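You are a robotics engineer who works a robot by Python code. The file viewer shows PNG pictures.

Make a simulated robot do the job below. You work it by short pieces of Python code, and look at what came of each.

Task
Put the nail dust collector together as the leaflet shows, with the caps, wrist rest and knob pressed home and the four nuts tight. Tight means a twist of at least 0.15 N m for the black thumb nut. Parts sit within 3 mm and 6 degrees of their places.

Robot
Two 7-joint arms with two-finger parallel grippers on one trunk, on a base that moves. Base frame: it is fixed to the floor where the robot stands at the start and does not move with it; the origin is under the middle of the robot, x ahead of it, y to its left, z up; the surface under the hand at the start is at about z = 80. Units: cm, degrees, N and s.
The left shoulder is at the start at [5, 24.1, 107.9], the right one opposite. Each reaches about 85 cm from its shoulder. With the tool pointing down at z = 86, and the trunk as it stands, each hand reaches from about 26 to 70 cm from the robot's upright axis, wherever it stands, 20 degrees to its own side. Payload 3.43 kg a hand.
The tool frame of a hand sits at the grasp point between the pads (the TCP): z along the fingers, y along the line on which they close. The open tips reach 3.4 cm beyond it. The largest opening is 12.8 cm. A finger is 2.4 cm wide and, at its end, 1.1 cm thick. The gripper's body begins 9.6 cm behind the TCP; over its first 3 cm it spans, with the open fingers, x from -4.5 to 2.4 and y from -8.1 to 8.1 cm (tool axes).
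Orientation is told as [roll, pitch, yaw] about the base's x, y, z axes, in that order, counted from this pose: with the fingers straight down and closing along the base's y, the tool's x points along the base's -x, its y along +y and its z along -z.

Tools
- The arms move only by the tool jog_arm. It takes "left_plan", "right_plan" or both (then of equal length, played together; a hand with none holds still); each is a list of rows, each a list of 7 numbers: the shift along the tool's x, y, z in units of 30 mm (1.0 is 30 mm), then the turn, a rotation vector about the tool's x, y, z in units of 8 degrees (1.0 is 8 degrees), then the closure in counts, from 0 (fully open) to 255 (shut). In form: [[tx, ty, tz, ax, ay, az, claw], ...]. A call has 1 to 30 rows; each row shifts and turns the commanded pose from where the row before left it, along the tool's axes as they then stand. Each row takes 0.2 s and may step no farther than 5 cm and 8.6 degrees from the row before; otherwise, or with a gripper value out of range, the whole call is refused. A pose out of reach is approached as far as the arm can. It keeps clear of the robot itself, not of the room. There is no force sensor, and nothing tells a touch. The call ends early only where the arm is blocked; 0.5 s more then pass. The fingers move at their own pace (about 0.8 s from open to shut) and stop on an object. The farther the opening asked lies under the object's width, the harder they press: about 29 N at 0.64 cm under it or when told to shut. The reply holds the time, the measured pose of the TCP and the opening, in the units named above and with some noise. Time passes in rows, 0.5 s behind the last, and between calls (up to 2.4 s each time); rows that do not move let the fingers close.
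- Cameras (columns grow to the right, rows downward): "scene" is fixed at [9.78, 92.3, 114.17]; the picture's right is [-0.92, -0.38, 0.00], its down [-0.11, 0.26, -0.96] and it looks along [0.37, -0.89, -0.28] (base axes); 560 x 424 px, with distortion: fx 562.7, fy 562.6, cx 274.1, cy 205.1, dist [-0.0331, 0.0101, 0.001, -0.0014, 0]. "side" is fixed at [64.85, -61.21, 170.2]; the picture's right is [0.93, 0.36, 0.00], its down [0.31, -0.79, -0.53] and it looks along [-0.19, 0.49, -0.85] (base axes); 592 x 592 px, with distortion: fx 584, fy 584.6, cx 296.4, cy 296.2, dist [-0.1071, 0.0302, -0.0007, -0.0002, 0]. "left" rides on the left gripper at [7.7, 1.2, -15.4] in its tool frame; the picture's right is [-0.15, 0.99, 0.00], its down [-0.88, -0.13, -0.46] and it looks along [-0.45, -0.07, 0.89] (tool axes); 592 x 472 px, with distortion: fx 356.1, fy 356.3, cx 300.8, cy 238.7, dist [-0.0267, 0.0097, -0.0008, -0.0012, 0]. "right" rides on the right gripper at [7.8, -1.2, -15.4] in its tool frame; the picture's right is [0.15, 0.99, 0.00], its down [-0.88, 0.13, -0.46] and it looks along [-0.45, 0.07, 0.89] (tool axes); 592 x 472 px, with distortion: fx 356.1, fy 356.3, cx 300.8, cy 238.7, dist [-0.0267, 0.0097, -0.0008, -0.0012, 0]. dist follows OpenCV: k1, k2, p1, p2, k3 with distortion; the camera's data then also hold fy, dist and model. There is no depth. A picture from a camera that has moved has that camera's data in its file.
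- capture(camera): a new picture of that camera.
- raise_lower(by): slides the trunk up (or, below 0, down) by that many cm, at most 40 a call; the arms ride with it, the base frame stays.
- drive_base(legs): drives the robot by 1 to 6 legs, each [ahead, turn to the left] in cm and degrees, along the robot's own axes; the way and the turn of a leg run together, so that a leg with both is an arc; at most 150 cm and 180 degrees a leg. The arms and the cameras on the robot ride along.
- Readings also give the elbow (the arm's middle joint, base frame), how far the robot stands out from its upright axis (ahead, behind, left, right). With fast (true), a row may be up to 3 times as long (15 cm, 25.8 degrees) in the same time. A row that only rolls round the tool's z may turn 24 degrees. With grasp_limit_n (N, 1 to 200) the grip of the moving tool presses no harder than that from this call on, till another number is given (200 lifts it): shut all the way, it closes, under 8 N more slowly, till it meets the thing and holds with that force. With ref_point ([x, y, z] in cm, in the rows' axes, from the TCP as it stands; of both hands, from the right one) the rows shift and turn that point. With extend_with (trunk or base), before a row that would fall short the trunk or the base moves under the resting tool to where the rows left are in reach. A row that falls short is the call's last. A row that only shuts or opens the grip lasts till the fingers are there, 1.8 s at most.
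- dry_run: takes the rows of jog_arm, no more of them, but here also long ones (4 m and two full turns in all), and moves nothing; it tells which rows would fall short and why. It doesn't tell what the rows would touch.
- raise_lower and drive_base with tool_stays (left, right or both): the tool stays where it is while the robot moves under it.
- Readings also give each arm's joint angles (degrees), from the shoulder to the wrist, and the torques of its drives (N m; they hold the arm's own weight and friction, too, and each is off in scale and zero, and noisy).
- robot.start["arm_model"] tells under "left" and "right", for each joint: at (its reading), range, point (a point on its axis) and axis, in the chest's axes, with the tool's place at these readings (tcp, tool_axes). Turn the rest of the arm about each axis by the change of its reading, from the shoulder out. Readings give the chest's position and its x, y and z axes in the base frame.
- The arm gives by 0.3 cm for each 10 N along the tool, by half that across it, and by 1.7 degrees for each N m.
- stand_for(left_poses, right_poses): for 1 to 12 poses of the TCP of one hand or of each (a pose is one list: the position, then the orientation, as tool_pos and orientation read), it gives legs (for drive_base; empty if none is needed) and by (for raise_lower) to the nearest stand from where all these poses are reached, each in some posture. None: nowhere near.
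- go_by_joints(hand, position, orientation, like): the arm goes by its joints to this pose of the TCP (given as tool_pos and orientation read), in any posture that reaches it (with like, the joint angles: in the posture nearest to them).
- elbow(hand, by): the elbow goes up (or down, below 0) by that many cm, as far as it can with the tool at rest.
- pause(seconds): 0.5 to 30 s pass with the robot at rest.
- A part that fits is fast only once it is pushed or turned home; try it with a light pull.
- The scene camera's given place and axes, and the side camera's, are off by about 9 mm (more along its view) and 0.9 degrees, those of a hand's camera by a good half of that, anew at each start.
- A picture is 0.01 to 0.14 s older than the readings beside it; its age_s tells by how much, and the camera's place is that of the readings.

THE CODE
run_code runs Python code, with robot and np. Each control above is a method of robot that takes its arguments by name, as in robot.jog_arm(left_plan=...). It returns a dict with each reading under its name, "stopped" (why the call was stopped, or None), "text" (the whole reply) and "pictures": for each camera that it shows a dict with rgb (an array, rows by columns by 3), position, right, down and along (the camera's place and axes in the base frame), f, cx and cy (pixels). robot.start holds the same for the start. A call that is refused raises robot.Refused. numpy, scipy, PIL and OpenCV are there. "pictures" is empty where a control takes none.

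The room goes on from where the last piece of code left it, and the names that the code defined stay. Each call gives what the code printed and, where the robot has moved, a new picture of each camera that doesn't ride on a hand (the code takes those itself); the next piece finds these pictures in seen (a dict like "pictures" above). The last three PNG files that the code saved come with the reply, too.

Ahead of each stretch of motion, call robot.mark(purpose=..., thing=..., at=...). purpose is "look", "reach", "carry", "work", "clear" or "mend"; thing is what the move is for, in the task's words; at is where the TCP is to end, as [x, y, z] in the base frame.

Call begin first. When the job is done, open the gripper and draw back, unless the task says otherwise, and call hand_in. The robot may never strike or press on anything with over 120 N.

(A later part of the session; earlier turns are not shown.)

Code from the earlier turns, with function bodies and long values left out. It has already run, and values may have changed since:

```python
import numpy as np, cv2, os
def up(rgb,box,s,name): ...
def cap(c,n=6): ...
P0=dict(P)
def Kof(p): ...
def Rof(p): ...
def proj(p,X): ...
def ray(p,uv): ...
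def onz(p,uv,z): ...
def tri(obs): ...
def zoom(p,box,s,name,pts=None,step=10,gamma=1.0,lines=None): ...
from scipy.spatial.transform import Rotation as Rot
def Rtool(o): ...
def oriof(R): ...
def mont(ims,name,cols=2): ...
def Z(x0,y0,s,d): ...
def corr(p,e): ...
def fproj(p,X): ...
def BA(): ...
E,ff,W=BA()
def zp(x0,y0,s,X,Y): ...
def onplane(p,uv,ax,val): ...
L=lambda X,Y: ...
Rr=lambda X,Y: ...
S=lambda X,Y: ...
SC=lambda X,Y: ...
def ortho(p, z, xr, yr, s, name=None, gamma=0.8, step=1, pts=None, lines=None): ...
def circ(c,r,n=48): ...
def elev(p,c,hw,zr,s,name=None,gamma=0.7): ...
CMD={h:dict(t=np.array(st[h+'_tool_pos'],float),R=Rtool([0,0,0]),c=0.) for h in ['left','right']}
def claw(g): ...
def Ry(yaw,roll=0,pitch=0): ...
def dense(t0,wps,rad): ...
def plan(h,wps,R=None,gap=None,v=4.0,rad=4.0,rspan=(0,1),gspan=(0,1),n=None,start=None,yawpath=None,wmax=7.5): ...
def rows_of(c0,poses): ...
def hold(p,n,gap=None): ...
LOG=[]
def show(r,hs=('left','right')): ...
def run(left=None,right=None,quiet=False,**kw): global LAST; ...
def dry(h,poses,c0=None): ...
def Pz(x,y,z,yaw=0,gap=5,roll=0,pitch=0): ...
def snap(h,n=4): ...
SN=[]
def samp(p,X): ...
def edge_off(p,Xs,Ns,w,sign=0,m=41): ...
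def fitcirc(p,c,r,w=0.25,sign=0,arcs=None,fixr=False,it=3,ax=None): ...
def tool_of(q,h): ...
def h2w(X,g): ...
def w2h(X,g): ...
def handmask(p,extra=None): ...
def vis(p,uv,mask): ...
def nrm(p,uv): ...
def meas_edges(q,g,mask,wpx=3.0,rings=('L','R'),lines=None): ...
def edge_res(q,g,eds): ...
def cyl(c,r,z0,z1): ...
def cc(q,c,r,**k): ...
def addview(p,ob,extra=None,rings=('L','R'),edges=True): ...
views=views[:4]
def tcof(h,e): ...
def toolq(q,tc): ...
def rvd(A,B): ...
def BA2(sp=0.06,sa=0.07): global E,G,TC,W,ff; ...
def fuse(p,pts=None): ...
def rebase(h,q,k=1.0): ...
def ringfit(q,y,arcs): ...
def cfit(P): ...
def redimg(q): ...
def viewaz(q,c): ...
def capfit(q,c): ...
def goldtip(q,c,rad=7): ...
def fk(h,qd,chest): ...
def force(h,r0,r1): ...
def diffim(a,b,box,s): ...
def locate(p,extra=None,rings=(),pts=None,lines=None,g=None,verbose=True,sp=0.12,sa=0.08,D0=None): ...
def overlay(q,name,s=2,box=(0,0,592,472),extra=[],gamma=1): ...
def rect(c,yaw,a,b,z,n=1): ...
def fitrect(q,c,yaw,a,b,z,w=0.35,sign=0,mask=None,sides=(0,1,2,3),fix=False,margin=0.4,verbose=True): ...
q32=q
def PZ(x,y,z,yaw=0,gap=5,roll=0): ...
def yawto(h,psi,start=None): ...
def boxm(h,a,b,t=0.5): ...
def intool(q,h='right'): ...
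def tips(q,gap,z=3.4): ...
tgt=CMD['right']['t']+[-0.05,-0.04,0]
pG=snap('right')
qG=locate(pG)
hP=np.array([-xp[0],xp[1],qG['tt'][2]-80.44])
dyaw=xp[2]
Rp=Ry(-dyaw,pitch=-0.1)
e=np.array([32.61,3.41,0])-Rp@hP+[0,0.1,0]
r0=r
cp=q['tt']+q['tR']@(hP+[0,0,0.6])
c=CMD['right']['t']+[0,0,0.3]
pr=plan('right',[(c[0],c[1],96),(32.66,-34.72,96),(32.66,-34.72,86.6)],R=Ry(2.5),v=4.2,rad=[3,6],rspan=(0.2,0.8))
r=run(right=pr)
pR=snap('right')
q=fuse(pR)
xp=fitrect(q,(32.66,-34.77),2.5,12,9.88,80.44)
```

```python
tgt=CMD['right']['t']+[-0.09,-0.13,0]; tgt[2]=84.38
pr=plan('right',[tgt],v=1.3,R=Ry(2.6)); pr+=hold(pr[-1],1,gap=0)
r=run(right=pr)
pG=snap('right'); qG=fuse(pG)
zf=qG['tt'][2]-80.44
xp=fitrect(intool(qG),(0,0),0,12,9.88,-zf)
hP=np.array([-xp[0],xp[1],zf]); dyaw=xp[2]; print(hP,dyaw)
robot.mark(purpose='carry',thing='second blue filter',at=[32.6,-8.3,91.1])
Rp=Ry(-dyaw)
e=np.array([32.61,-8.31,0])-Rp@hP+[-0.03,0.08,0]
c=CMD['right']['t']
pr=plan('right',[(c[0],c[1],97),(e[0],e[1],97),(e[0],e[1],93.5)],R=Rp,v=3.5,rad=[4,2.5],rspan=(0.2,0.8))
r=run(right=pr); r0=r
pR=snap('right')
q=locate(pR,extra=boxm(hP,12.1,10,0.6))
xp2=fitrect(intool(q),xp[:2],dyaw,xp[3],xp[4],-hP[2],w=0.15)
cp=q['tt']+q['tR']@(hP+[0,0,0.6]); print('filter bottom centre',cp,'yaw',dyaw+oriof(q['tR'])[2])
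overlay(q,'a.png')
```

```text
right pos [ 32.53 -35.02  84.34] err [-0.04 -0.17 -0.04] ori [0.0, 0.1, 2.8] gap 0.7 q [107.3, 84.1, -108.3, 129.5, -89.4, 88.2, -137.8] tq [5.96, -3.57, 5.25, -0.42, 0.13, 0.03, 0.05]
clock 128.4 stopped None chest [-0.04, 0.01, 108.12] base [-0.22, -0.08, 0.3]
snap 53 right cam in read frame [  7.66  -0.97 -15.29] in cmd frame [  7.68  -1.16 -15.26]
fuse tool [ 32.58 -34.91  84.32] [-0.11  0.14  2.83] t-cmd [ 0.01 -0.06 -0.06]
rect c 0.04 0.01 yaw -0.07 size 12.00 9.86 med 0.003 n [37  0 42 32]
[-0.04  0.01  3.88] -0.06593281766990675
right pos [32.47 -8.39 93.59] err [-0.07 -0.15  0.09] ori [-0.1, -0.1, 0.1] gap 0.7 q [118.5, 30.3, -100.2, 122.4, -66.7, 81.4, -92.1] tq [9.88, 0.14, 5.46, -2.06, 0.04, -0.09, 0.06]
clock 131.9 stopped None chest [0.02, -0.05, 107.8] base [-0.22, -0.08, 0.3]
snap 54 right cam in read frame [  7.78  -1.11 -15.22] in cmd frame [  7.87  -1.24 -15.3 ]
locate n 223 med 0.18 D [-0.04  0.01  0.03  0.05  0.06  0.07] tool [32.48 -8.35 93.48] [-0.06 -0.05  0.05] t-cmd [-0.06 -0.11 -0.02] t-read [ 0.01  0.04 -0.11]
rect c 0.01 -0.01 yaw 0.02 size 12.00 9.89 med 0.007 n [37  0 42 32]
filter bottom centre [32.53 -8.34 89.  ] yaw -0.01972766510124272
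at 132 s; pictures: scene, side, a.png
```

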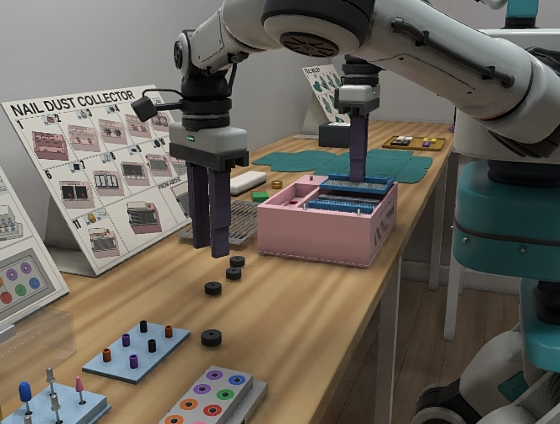

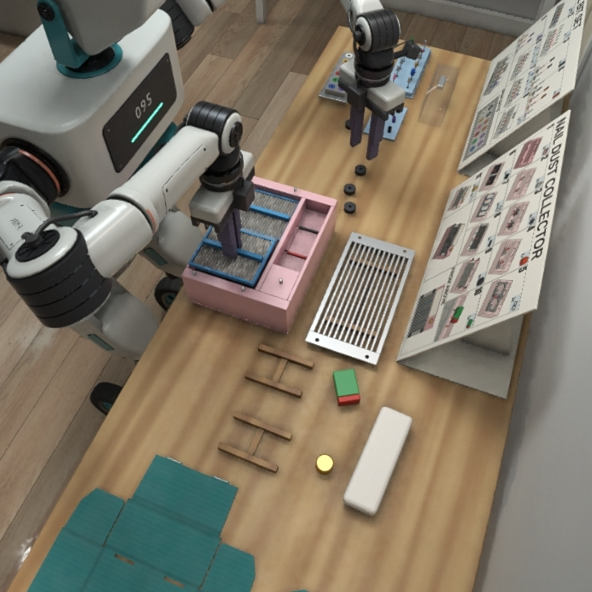

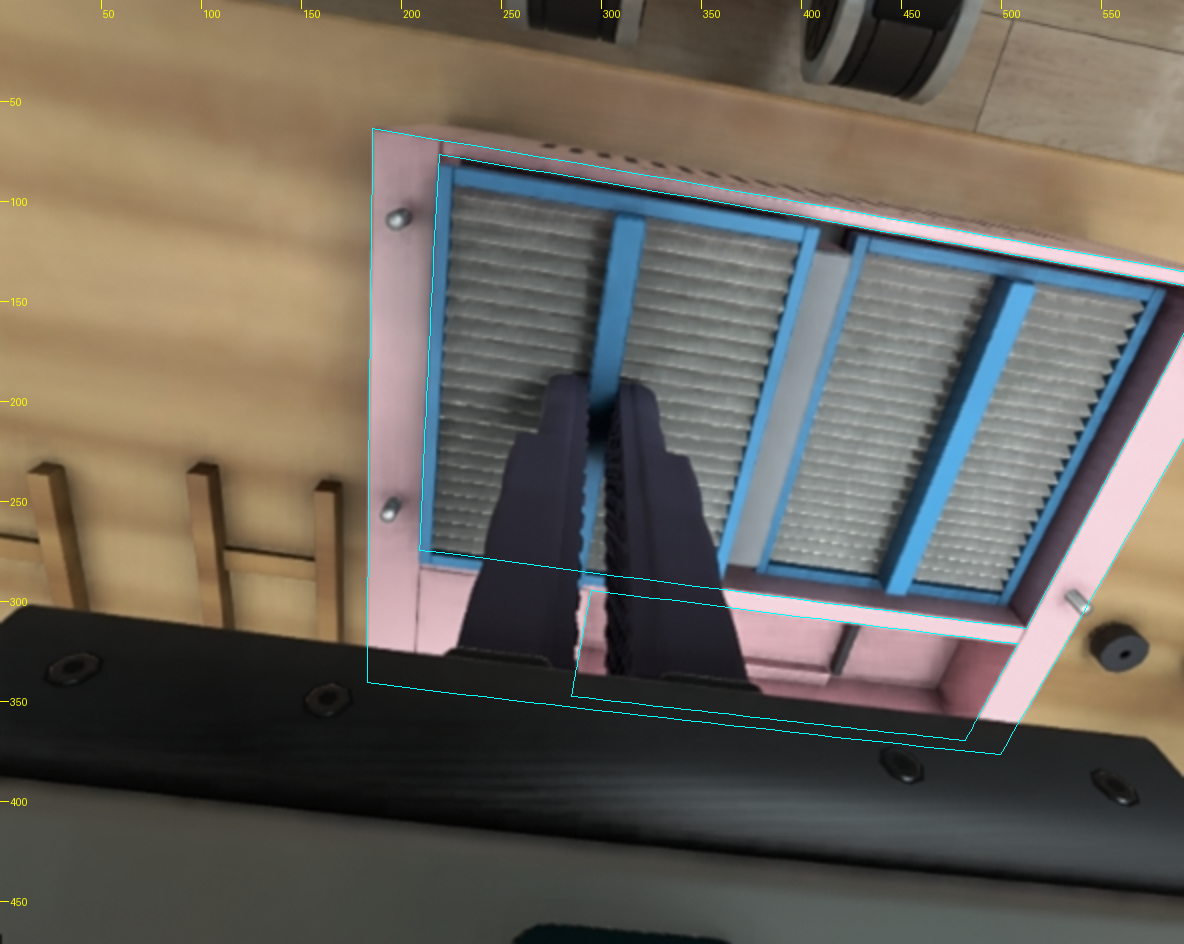

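```python
c=CMD['right']['t']+[0.05,0.03,0]
pr=plan('right',[c+[0,0,-0.4],c+[0,0,-2.5]],v=0.55,rad=0.2)
r=run(right=pr); print('F',force('right',r0,r))
pR=snap('right'); q=locate(pR)
cp=q['tt']+q['tR']@(hP+[0,0,0.6]); print('filter bottom centre',cp)
zoom(pR,(0,0,592,472),2,'b.png',step=50)
for z in(81.15,81.3):
    for qq in(views[1]['q'],views[3]['q']): fitrect(qq,(55.03,-3.0),0,12.6,25.45,z,w=0.25,sign=-1)
    fitrect(q32,(55.03,-3.0),0,12.6,25.45,z,w=0.25,sign=-1,sides=(0,1,3))
for n in['Gnl','Gfl']: print(fitcirc(q32,W[n],0.33,sign=1))
q26=locate(SN[26],verbose=False); print(fitcirc(q26,W['Gnl'],0.33,sign=1))
ortho(q32,81.28,(47.5,62.5),(5,12),80,'a.png')
```

```text
right pos [32.53 -8.34 91.03] err [-0.06 -0.13  0.03] ori [-0.1, 0.0, 0.1] gap 0.7 q [116.0, 29.9, -102.1, 123.4, -70.4, 79.2, -91.0] tq [9.42, -0.75, 5.22, -2.26, -0.05, 0.05, 0.0]
clock 133.5 stopped None chest [0.01, -0.05, 107.8] base [-0.22, -0.08, 0.3]
F [-0.37  0.41  1.13]
snap 55 right cam in read frame [  7.76  -1.13 -15.37] in cmd frame [  7.82  -1.24 -15.4 ]
locate n 243 med 0.22 D [-0.05  0.04 -0.03  0.05  0.1   0.12] tool [32.55 -8.32 91.12] [-0.02  0.09  0.12] t-cmd [-0.04 -0.11  0.12] t-read [0.02 0.02 0.09]
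filter bottom centre [32.58 -8.31 86.64]
rect c 55.10 -3.06 yaw -0.00 size 12.77 25.60 med 0.011 n [86 68 20 48]
rect c 55.04 -2.98 yaw -0.04 size 12.75 25.60 med 0.01 n [100 100  48  48]
rect c 55.07 -3.02 yaw -0.05 size 12.74 25.45 med 0.006 n [ 7 35  0 48]
rect c 55.02 -3.00 yaw 0.00 size 12.73 25.50 med 0.011 n [85 67 20 48]
rect c 55.06 -3.07 yaw -0.04 size 12.73 25.57 med 0.011 n [100 100  48  48]
rect c 55.02 -2.90 yaw -0.03 size 12.65 25.45 med 0.006 n [ 7 35  0 48]
(array([50.55,  8.94, 81.29]), np.float64(0.3528546726940644), 0.005465846485251606, 1.0)
(array([59.5 ,  8.93, 81.28]), np.float64(0.334517390893754), 0.0061843516986458975, 1.0)
(array([50.55,  8.89, 81.29]), np.float64(0.3462232593370978), 0.0021548009932435847, 1.0)
at 134 s; pictures: scene, side, b.png, a.png
```

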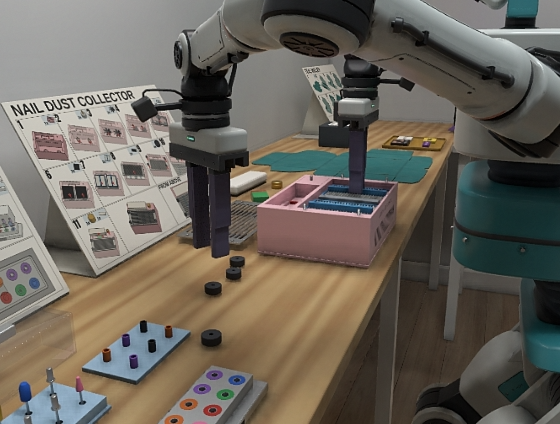

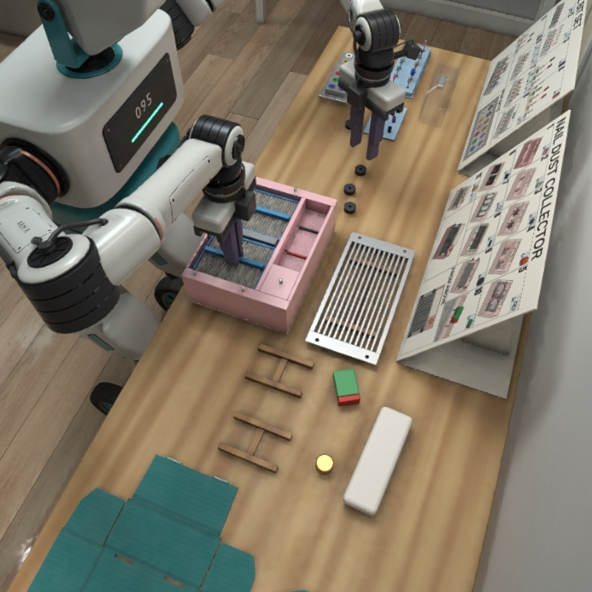

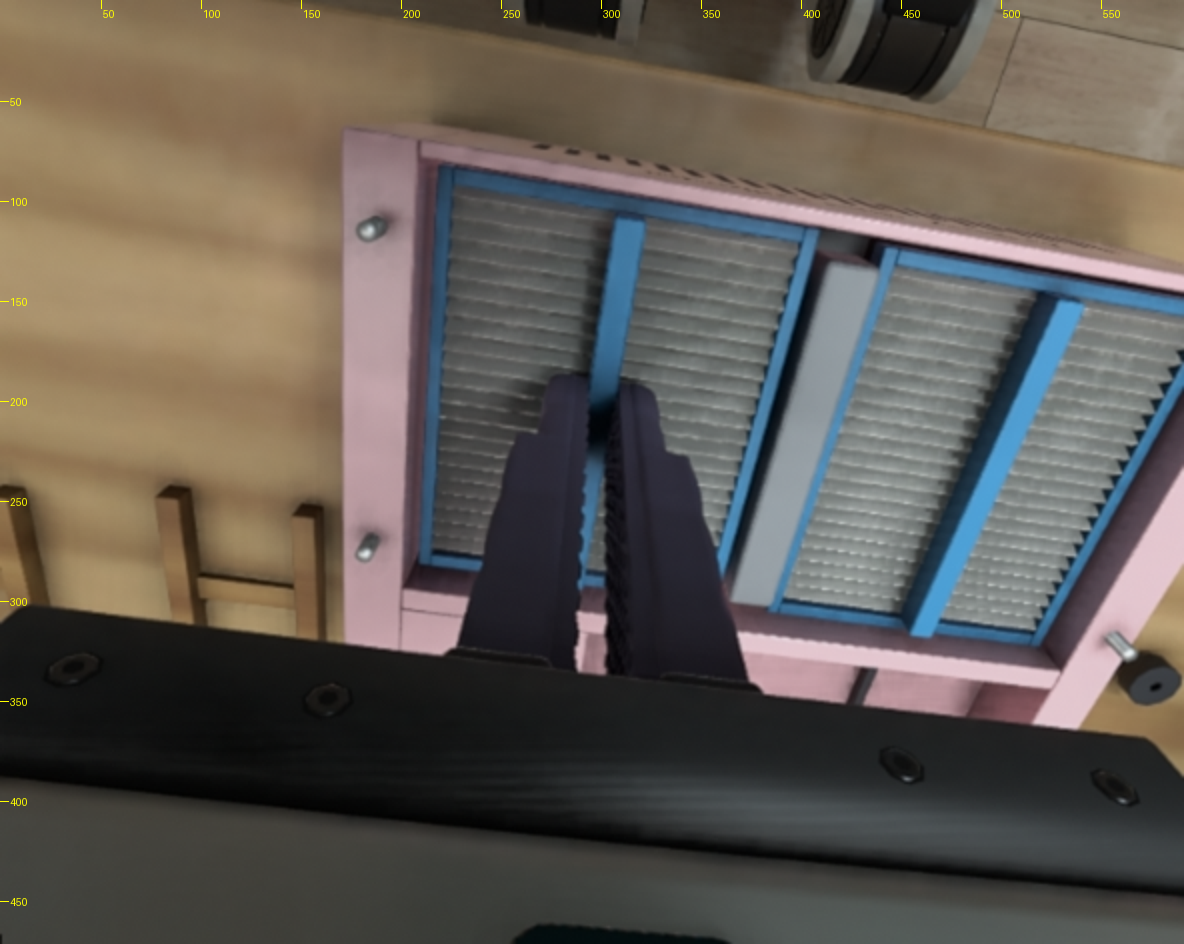

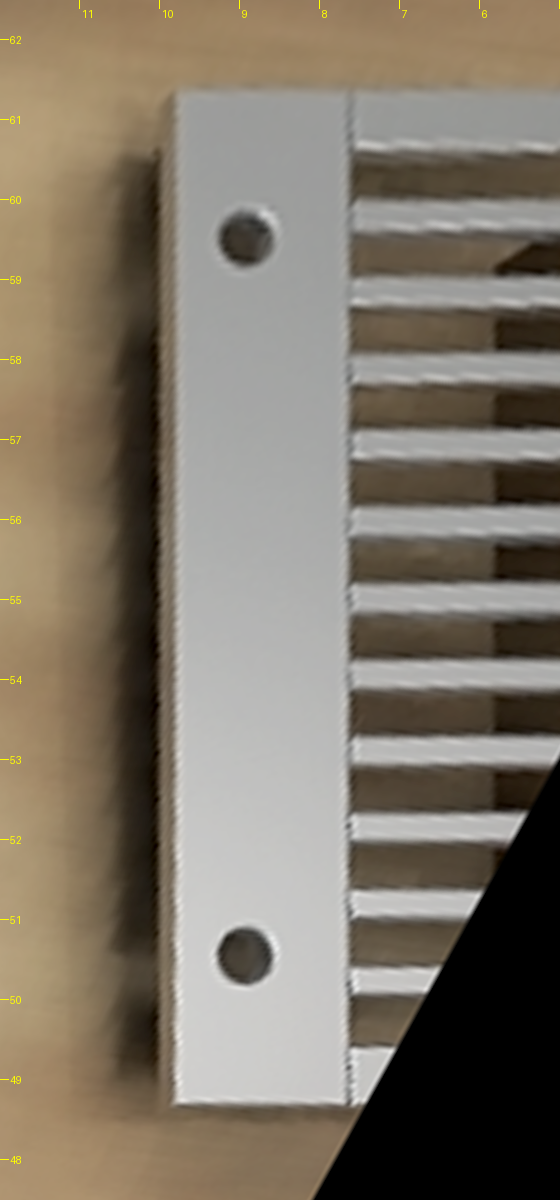

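```python
print('leaflet foot',onz(views[3]['q'],[(398,361),(456,185)],79.9))
robot.mark(purpose='clear',thing='second blue filter',at=[32.6,-8.3,95])
c=CMD['right']['t']+[0,0,-0.06]
pr=plan('right',[c],n=1); pr+=hold(pr[-1],1,gap=2.6)
run(right=pr,quiet=True)
def Rtilt(yaw,th): return Rot.from_euler('y',th,degrees=True).as_matrix()@Ry(yaw)
TIP=np.array([0,0,3.72])
Rg=Rtilt(-90,-4); e=np.array([54.72,-2.9,82.4])-Rg@TIP
robot.mark(purpose='reach',thing='grille',at=[55.2,-3.0,84.4])
pr=plan('right',[(c[0],c[1],96),(e[0],e[1],96),e],R=Rg,v=3.4,rad=[3,4],rspan=(0.1,0.8),gap=12.8,gspan=(0.12,0.6),wmax=8.3)
print(len(pr),dry('right',pr))
r=run(right=pr); r0=r
pR=snap('right'); q=locate(pR)
xg=fitrect(q,(55.03,-3.0),0,12.7,25.5,81.28,w=0.3,sign=-1)
overlay(q,'a.png')
```

```text
leaflet foot [[ 64.75 -13.15  79.9 ]
 [ 65.11  30.7   79.9 ]]
21 every row is in reach
right pos [54.35 -2.94 86.15] err [-0.11 -0.04  0.04] ori [4.1, -0.2, -89.8] gap 12.65 q [108.1, 6.8, -116.3, 70.3, -67.9, 72.6, -33.4] tq [14.05, 0.28, 5.37, -2.59, 0.02, -0.02, 0.0]
clock 138.9 stopped None chest [0.02, -0.05, 107.85] base [-0.22, -0.08, 0.3]
snap 56 right cam in read frame [  7.69  -1.12 -15.36] in cmd frame [  7.7   -1.28 -15.38]
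locate n 34 med 0.33 D [ 0.02 -0.02 -0.04 -0.02 -0.01 -0.02] tool [54.42 -2.98 86.23] [  4.07  -0.21 -89.78] t-cmd [-0.04 -0.08  0.11] t-read [ 0.07 -0.04  0.08]
rect c 55.08 -3.00 yaw -0.02 size 12.73 25.50 med 0.004 n [74 85  0  0]
at 139 s; pictures: scene, side, a.png
```

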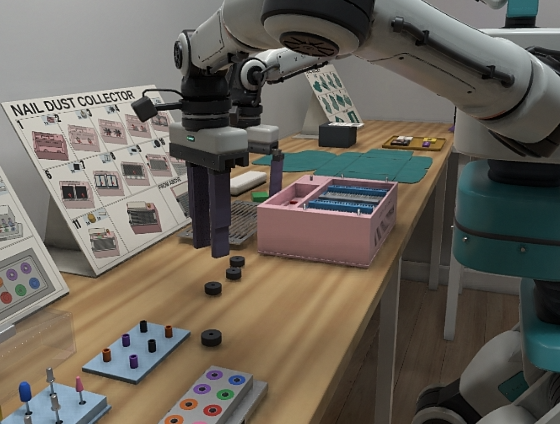

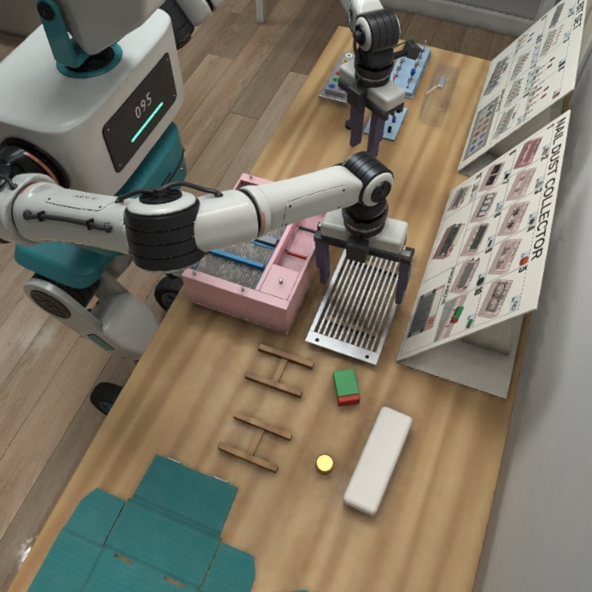

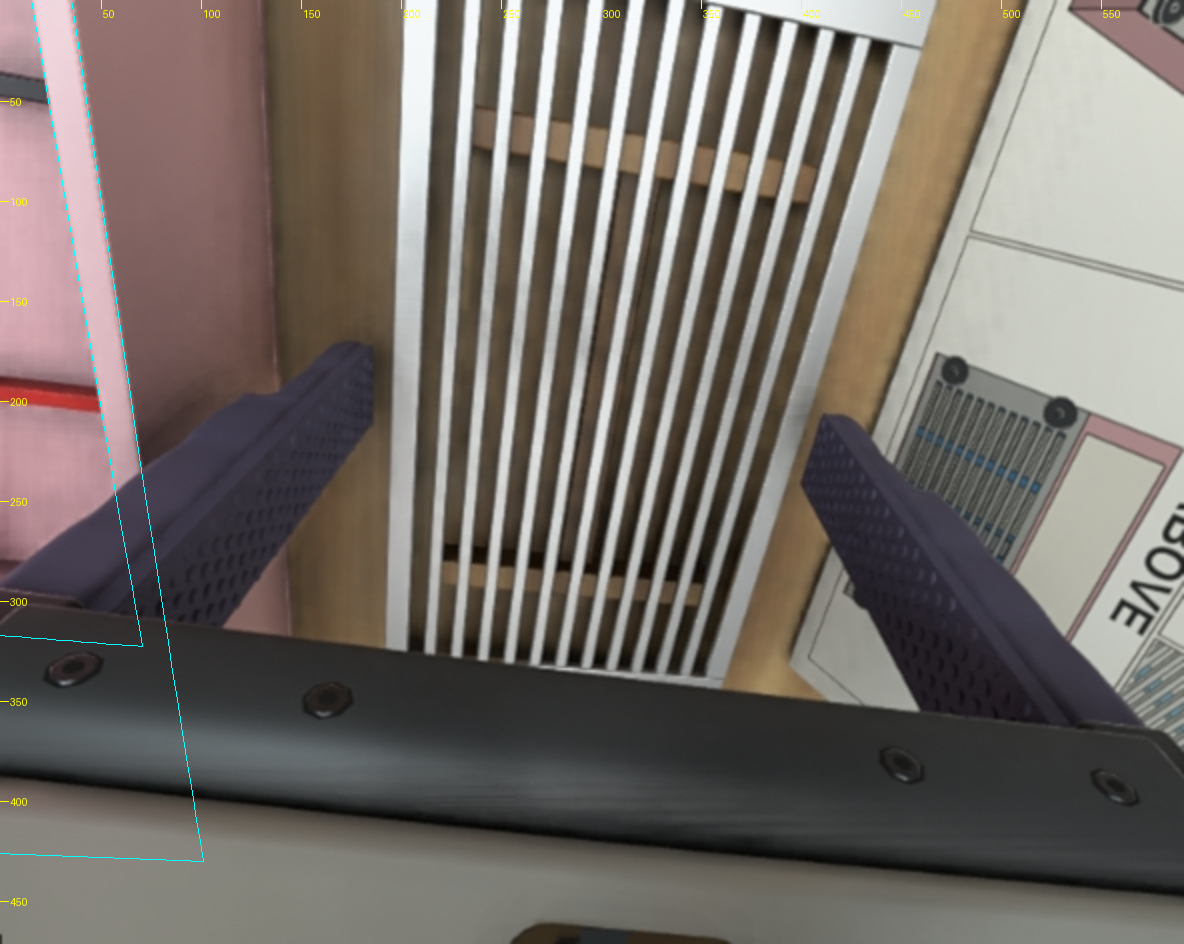

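```python
print([round(p['c']) for p in pr])
p2=cap('right')
mont([zoom(P0['right'],(165,160,205,220),10,None,gamma=0.6),zoom(P0['right'],(390,195,430,255),10,None,gamma=0.6),zoom(p2,(165,160,205,220),10,None,gamma=0.6),zoom(p2,(390,195,430,255),10,None,gamma=0.6)],'a.png')
print([(round(l[0]['right_finger_gap'],2),round(12.8*(1-round(l[1]['right']['c'])/255),2)) for l in LOG][-22:])
```

```text
[203, 203, 203, 203, 190, 163, 136, 110, 83, 56, 29, 2, 0, 0, 0, 0, 0, 0, 0, 0, 0]
[(12.81, 12.8), (10.81, 10.79), (9.82, 0.0), (9.84, 0.0), (9.84, 0.0), (10.92, 10.89), (10.92, 10.89), (9.85, 0.0), (9.83, 0.0), (9.83, 0.0), (10.95, 10.89), (6.95, 2.81), (0.7, 0.0), (0.7, 0.0), (0.7, 0.0), (2.59, 2.61), (2.59, 2.61), (0.7, 0.0), (0.7, 0.0), (0.7, 0.0), (2.58, 2.61), (12.65, 12.8)]
at 139 s; pictures: a.png
```

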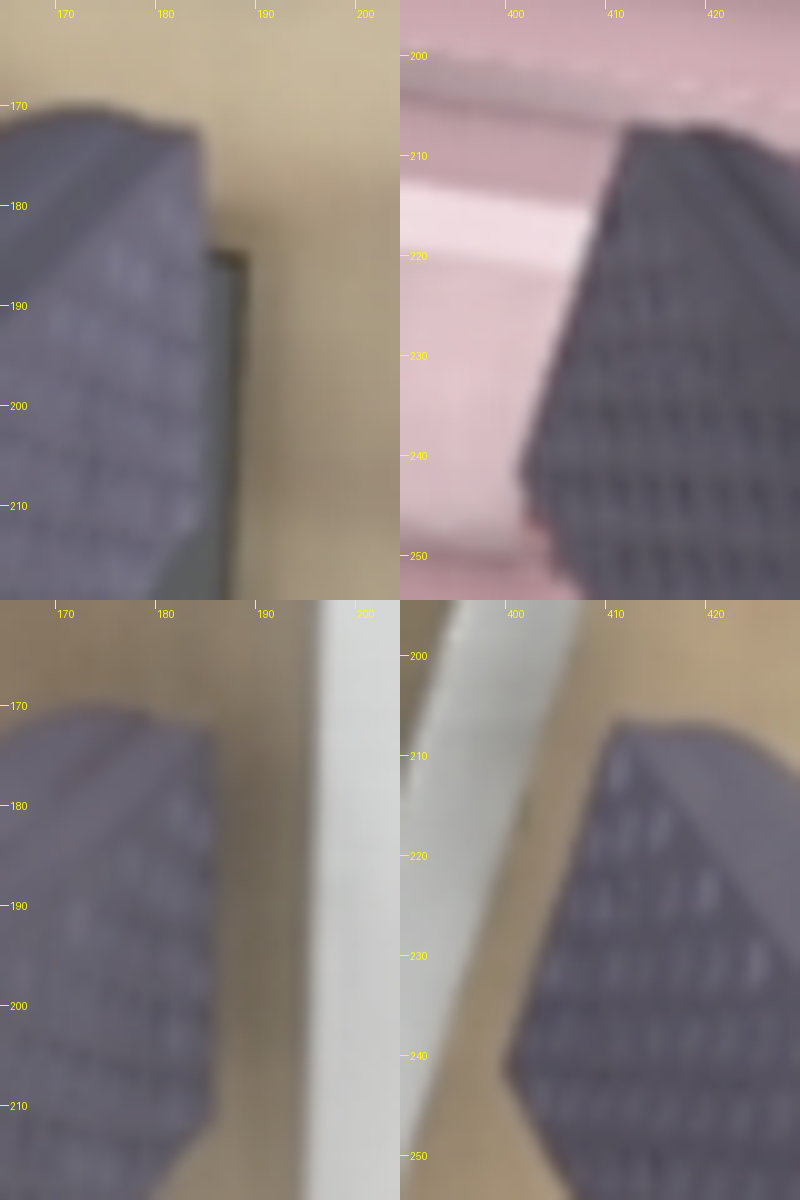

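```python
pr=hold(CMD['right'],1,gap=12.2)+hold(CMD['right'],1,gap=12.8)
r=run(right=pr)
if r['right_finger_gap']>12.76:
    c=CMD['right']['t']+[0,0,-1.35]
    r=run(right=plan('right',[c],n=3,R=Rtilt(-90.2,-4))); print('F',force('right',r0,r))
pR=snap('right'); q=locate(pR)
xg=fitrect(q,(55.05,-3.0),0,12.7,25.5,81.28,w=0.3,sign=-1)
print('A',q['tt']+q['tR']@np.array([0,-6.4,3.72]),'B',q['tt']+q['tR']@np.array([0,6.4,3.72]))
mont([zoom(pR,(150,140,230,260),7,None,gamma=0.7),zoom(pR,(370,170,450,290),7,None,gamma=0.7)],'a.png')
```

```text
right pos [54.36 -2.94 86.15] err [-0.1  -0.04  0.04] ori [4.1, -0.2, -89.8] gap 12.77 q [108.1, 6.8, -116.3, 70.3, -67.9, 72.6, -33.4] tq [14.64, 0.65, 5.41, -2.67, 0.01, -0.04, 0.03]
clock 140.0 stopped None chest [0.02, -0.05, 107.85] base [-0.22, -0.08, 0.3]
right pos [54.3  -2.9  84.72] err [-0.16  0.   -0.04] ori [4.2, -0.2, -90.3] gap 12.77 q [106.9, 6.6, -116.9, 70.3, -68.7, 71.5, -32.6] tq [15.27, 0.99, 5.12, -2.4, -0.11, -0.17, 0.1]
clock 141.1 stopped None chest [0.02, -0.05, 107.85] base [-0.22, -0.08, 0.3]
F [-0.72  0.06 -0.79]
snap 57 right cam in read frame [  7.68  -1.09 -15.43] in cmd frame [  7.74  -1.3  -15.37]
locate n 26 med 0.5 D [-0.02 -0.07  0.01 -0.04 -0.03 -0.02] tool [54.35 -2.95 84.81] [  4.16  -0.23 -90.29] t-cmd [-0.11 -0.05  0.05] t-read [ 0.05 -0.05  0.09]
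rect c 54.99 -3.00 yaw -0.03 size 12.66 25.50 med 0.003 n [68 66  0  0]
A [48.23 -2.94 80.64] B [61.   -3.   81.57]
at 141 s; pictures: scene, side, a.png
```

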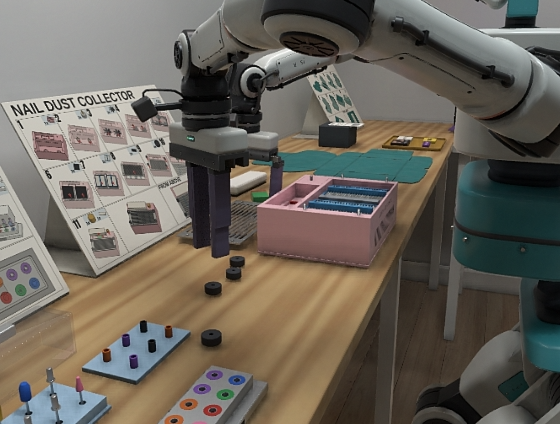

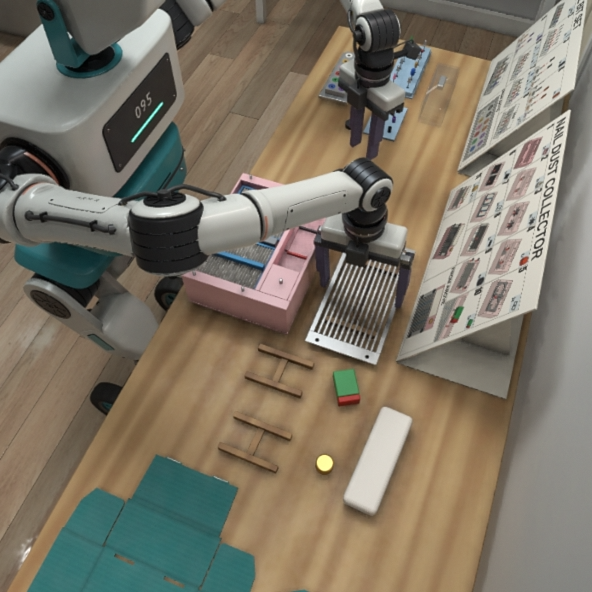

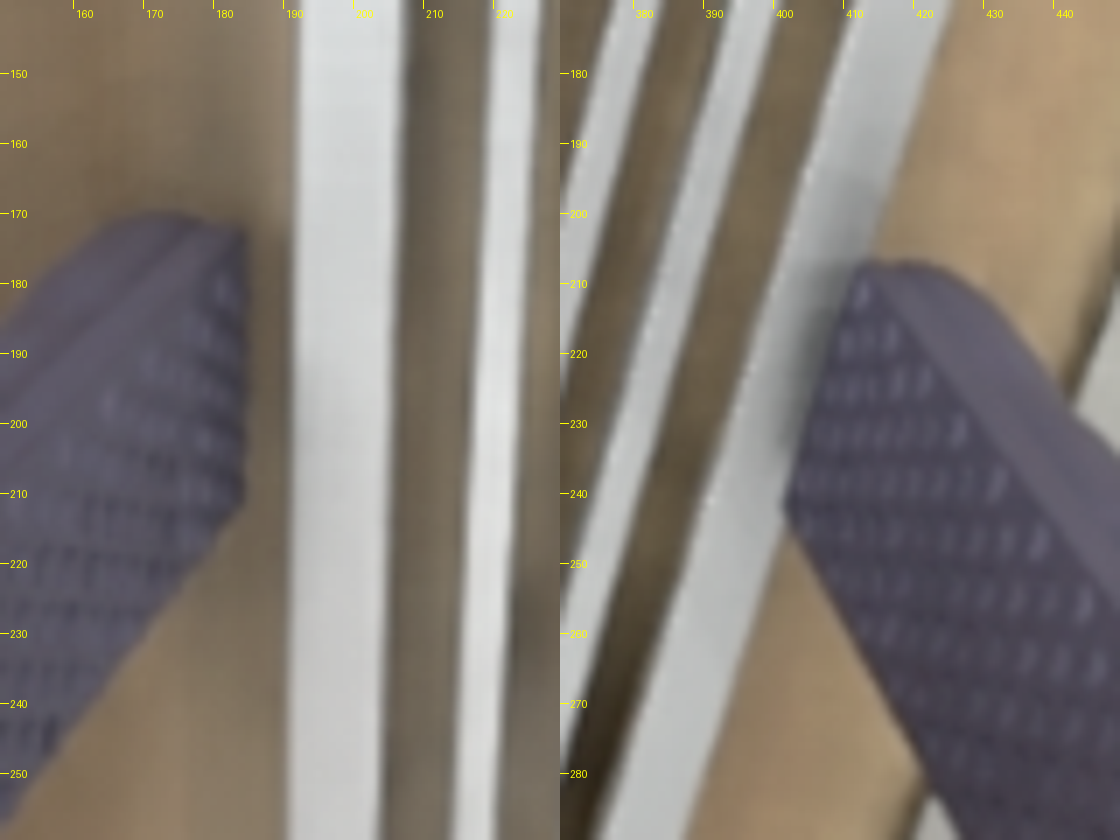

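```python
Aoff=np.array([0,-6.385,3.72])
A0=CMD['right']['t']+CMD['right']['R']@Aoff
pr=[]
for dx,th in[(0.25,-4),(0.5,-4),(0.62,-3.9),(0.69,-3.3),(0.75,-2.4),(0.8,-1.3),(0.82,-0.3),(0.82,0.1)]:
    Rr2=Rtilt(-90.0,th); A=A0+[dx,0,0.1*(th+4)/4]
    pr.append(dict(t=A-Rr2@Aoff,R=Rr2,c=0))
r=run(right=pr); print('F',force('right',r0,r))
pR=snap('right'); q=locate(pR)
xg=fitrect(q,(55.35,-3.0),0,12.7,25.5,81.28,w=0.3,sign=-1)
print('A',q['tt']+q['tR']@np.array([0,-6.4,3.72]),'B',q['tt']+q['tR']@np.array([0,6.4,3.72]))
mont([zoom(pR,(150,140,230,260),7,None,gamma=0.7),zoom(pR,(370,170,450,290),7,None,gamma=0.7)],'a.png')
```

```text
right pos [55.53 -2.87 84.41] err [-0.03  0.01 -0.01] ori [0.4, -0.1, -89.9] gap 12.77 q [103.7, 4.0, -115.6, 60.8, -65.9, 75.9, -39.3] tq [14.66, 0.25, 4.3, -2.6, 0.05, -0.01, 0.04]
clock 142.9 stopped None chest [0.03, -0.05, 107.84] base [-0.22, -0.08, 0.3]
F [-0.05  0.34  0.46]
snap 58 right cam in read frame [  7.73  -1.09 -15.4 ] in cmd frame [  7.76  -1.27 -15.37]
locate n 4 med 0.09 D [-0.03 -0.04  0.04  0.04  0.    0.02] tool [55.59 -2.89 84.44] [  0.4   -0.05 -89.92] t-cmd [ 0.03 -0.01  0.02] t-read [ 0.06 -0.02  0.03]
rect c 55.57 -3.00 yaw 0.04 size 12.73 25.50 med 0.004 n [54 62  0  0]
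A [49.22 -2.9  80.67] B [62.02 -2.88 80.76]
at 143 s; pictures: scene, side, a.png
```

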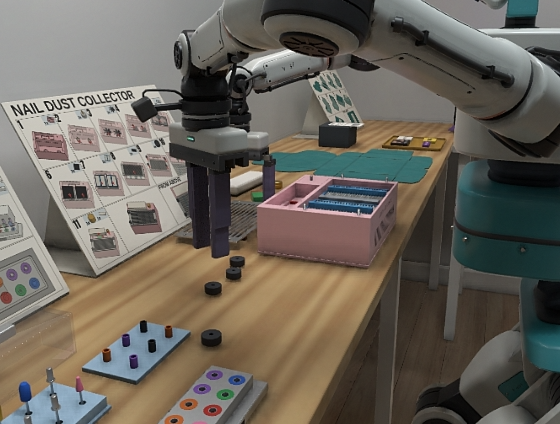

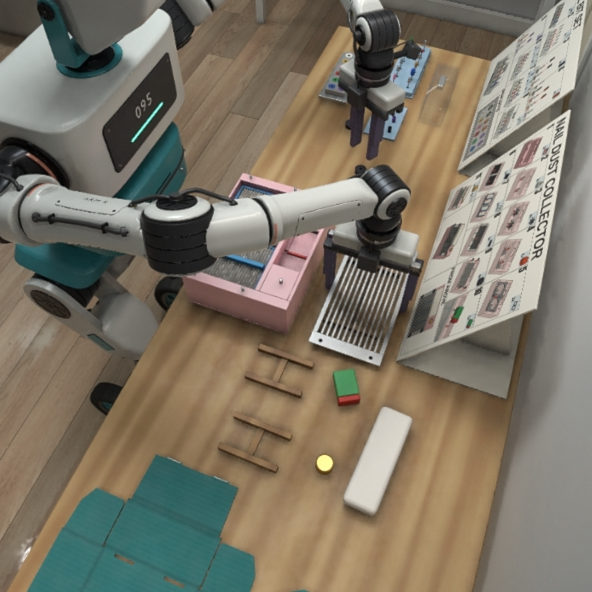

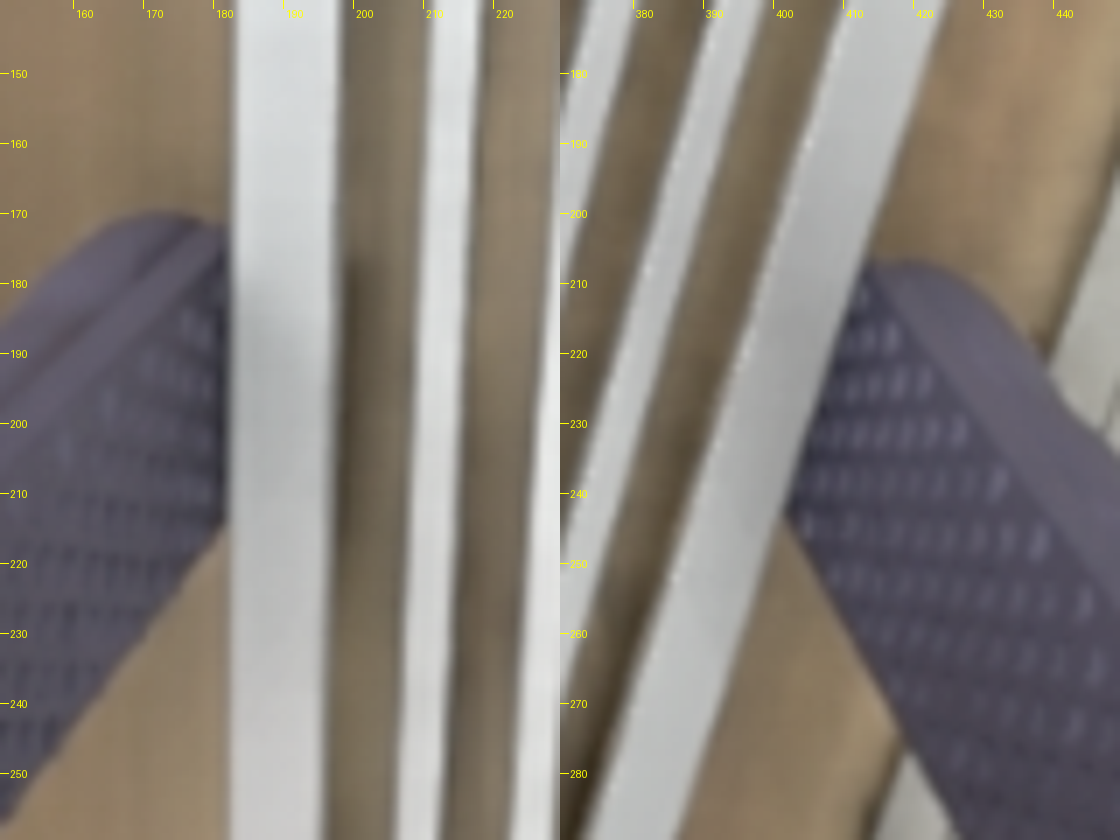

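```python
r=run(right=hold(CMD['right'],1,gap=0))
pG=snap('right'); qG=fuse(pG)
zg=qG['tt'][2]-81.28
ortho(intool(qG),-zg,(-12,14),(-8,8),40,'b.png')
zoom(pG,(0,0,592,472),2,'a.png',step=50)
xg=fitrect(intool(qG),(0,0),90,12.7,25.5,-zg,w=0.3,sign=-1,sides=(0,1))
```

```text
right pos [55.49 -2.91 84.39] err [-0.07 -0.03 -0.03] ori [0.2, 0.1, -89.8] gap 12.74 q [103.6, 4.1, -115.6, 60.8, -65.8, 76.0, -39.5] tq [15.23, 0.52, 4.92, -2.53, 0.04, 0.13, 0.02]
clock 143.7 stopped None chest [0.02, -0.04, 107.85] base [-0.22, -0.08, 0.3]
snap 59 right cam in read frame [  7.75  -1.08 -15.34] in cmd frame [  7.69  -1.26 -15.32]
fuse tool [55.55 -2.93 84.41] [  0.23   0.07 -89.87] t-cmd [-0.01 -0.05 -0.  ]
rect c 0.00 -0.05 yaw 90.00 size 12.72 25.50 med 0.003 n [54 63  0  0]
at 144 s; pictures: scene, side, b.png, a.png
```

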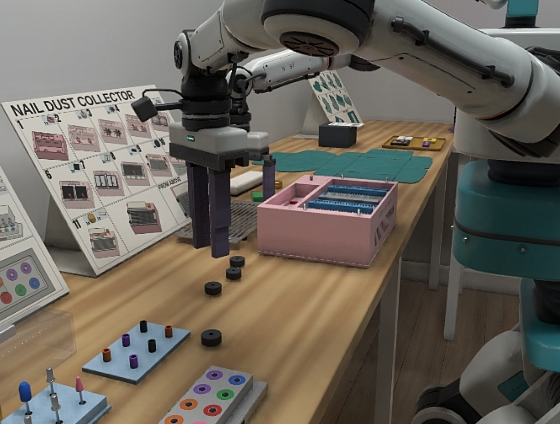

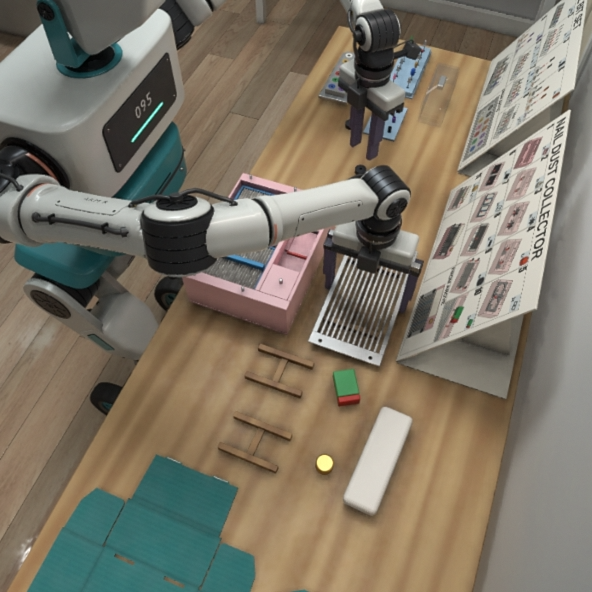

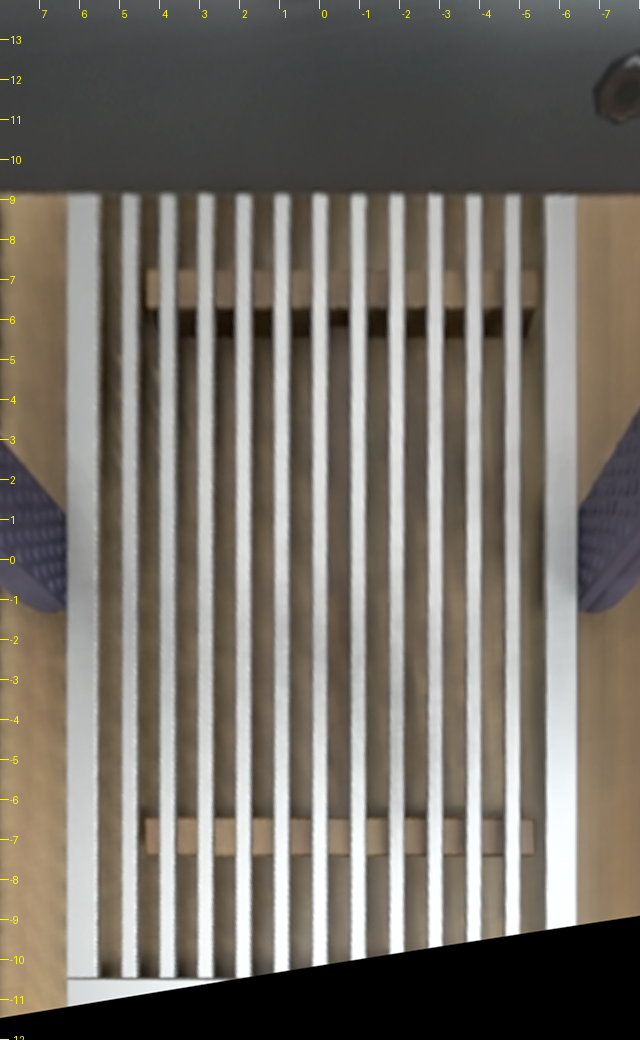

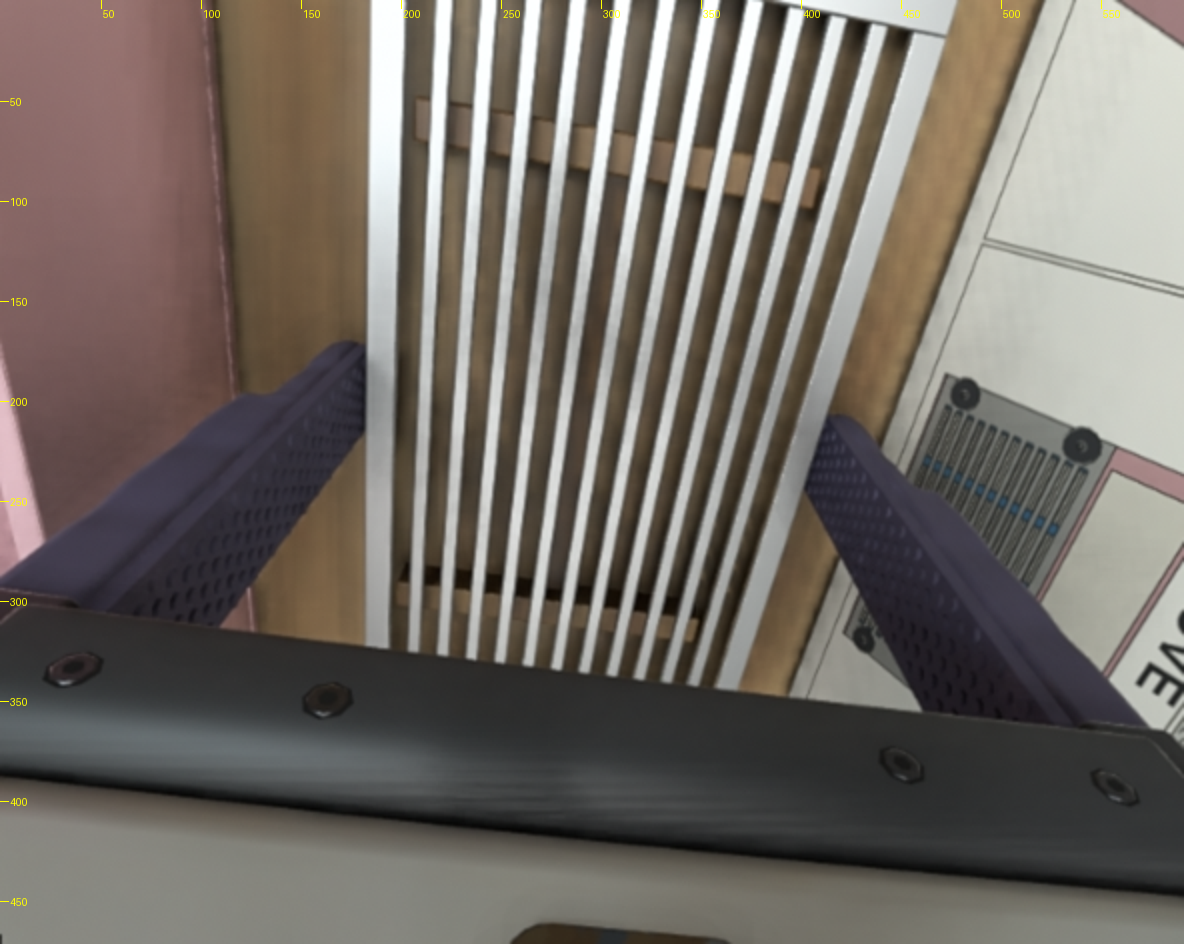

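```python
hG=np.array([-0.1,-0.05,zg])
robot.mark(purpose='carry',thing='grille',at=[32.6,-2.4,92.2])
Rg=Rtilt(-90.05,0.1)
e=np.array([32.58,-2.49,0])-Rg@hG+[0.03,0.03,0]
c=CMD['right']['t']
pr=plan('right',[(c[0],c[1],96),(e[0],e[1],96),(e[0],e[1],93.4)],R=Rg,v=2.8,rad=[2.0,2.2])
print(dry('right',pr))
r=run(right=pr); r0=r
pR=snap('right')
GM=boxm(hG,25.6,12.8,0.3)
q=locate(pR,extra=GM)
xg2=fitrect(intool(q),(0,-0.05),90,12.7,25.5,-zg,w=0.15,sign=0,sides=(0,1))
print('grille centre',q['tt']+q['tR']@hG)
overlay(q,'a.png')
sc=corr(cap('scene'),views and E['scene']); sd=corr(cap('side'),E['side'])
mont([zoom(sc,(270,160,410,235),8,None,gamma=0.8),zoom(sd,(170,240,310,315),8,None,gamma=0.9)],'b.png',1)
```

```text
every row is in reach
right pos [32.68 -2.35 93.23] err [ 0.01  0.01 -0.17] ori [0.0, -0.1, -89.9] gap 12.74 q [127.5, 16.3, -108.7, 114.8, -58.7, 70.9, -3.0] tq [10.0, 1.86, 5.41, -3.25, -0.07, -0.12, -0.01]
clock 147.4 stopped None chest [0.04, -0.05, 107.85] base [-0.22, -0.08, 0.3]
snap 60 right cam in read frame [  7.66  -1.16 -15.49] in cmd frame [  7.69  -1.19 -15.31]
locate n 77 med 0.12 D [ 0.05 -0.09  0.03  0.08  0.05  0.07] tool [32.77 -2.37 93.33] [  0.07  -0.03 -89.88] t-cmd [ 0.1  -0.01 -0.07] t-read [ 0.09 -0.02  0.1 ]
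rect c 0.00 -0.05 yaw 90.05 size 12.69 25.50 med 0.013 n [54 63  0  0]
grille centre [32.72 -2.47 90.2 ]
at 147 s; pictures: scene, side, a.png, b.png
```

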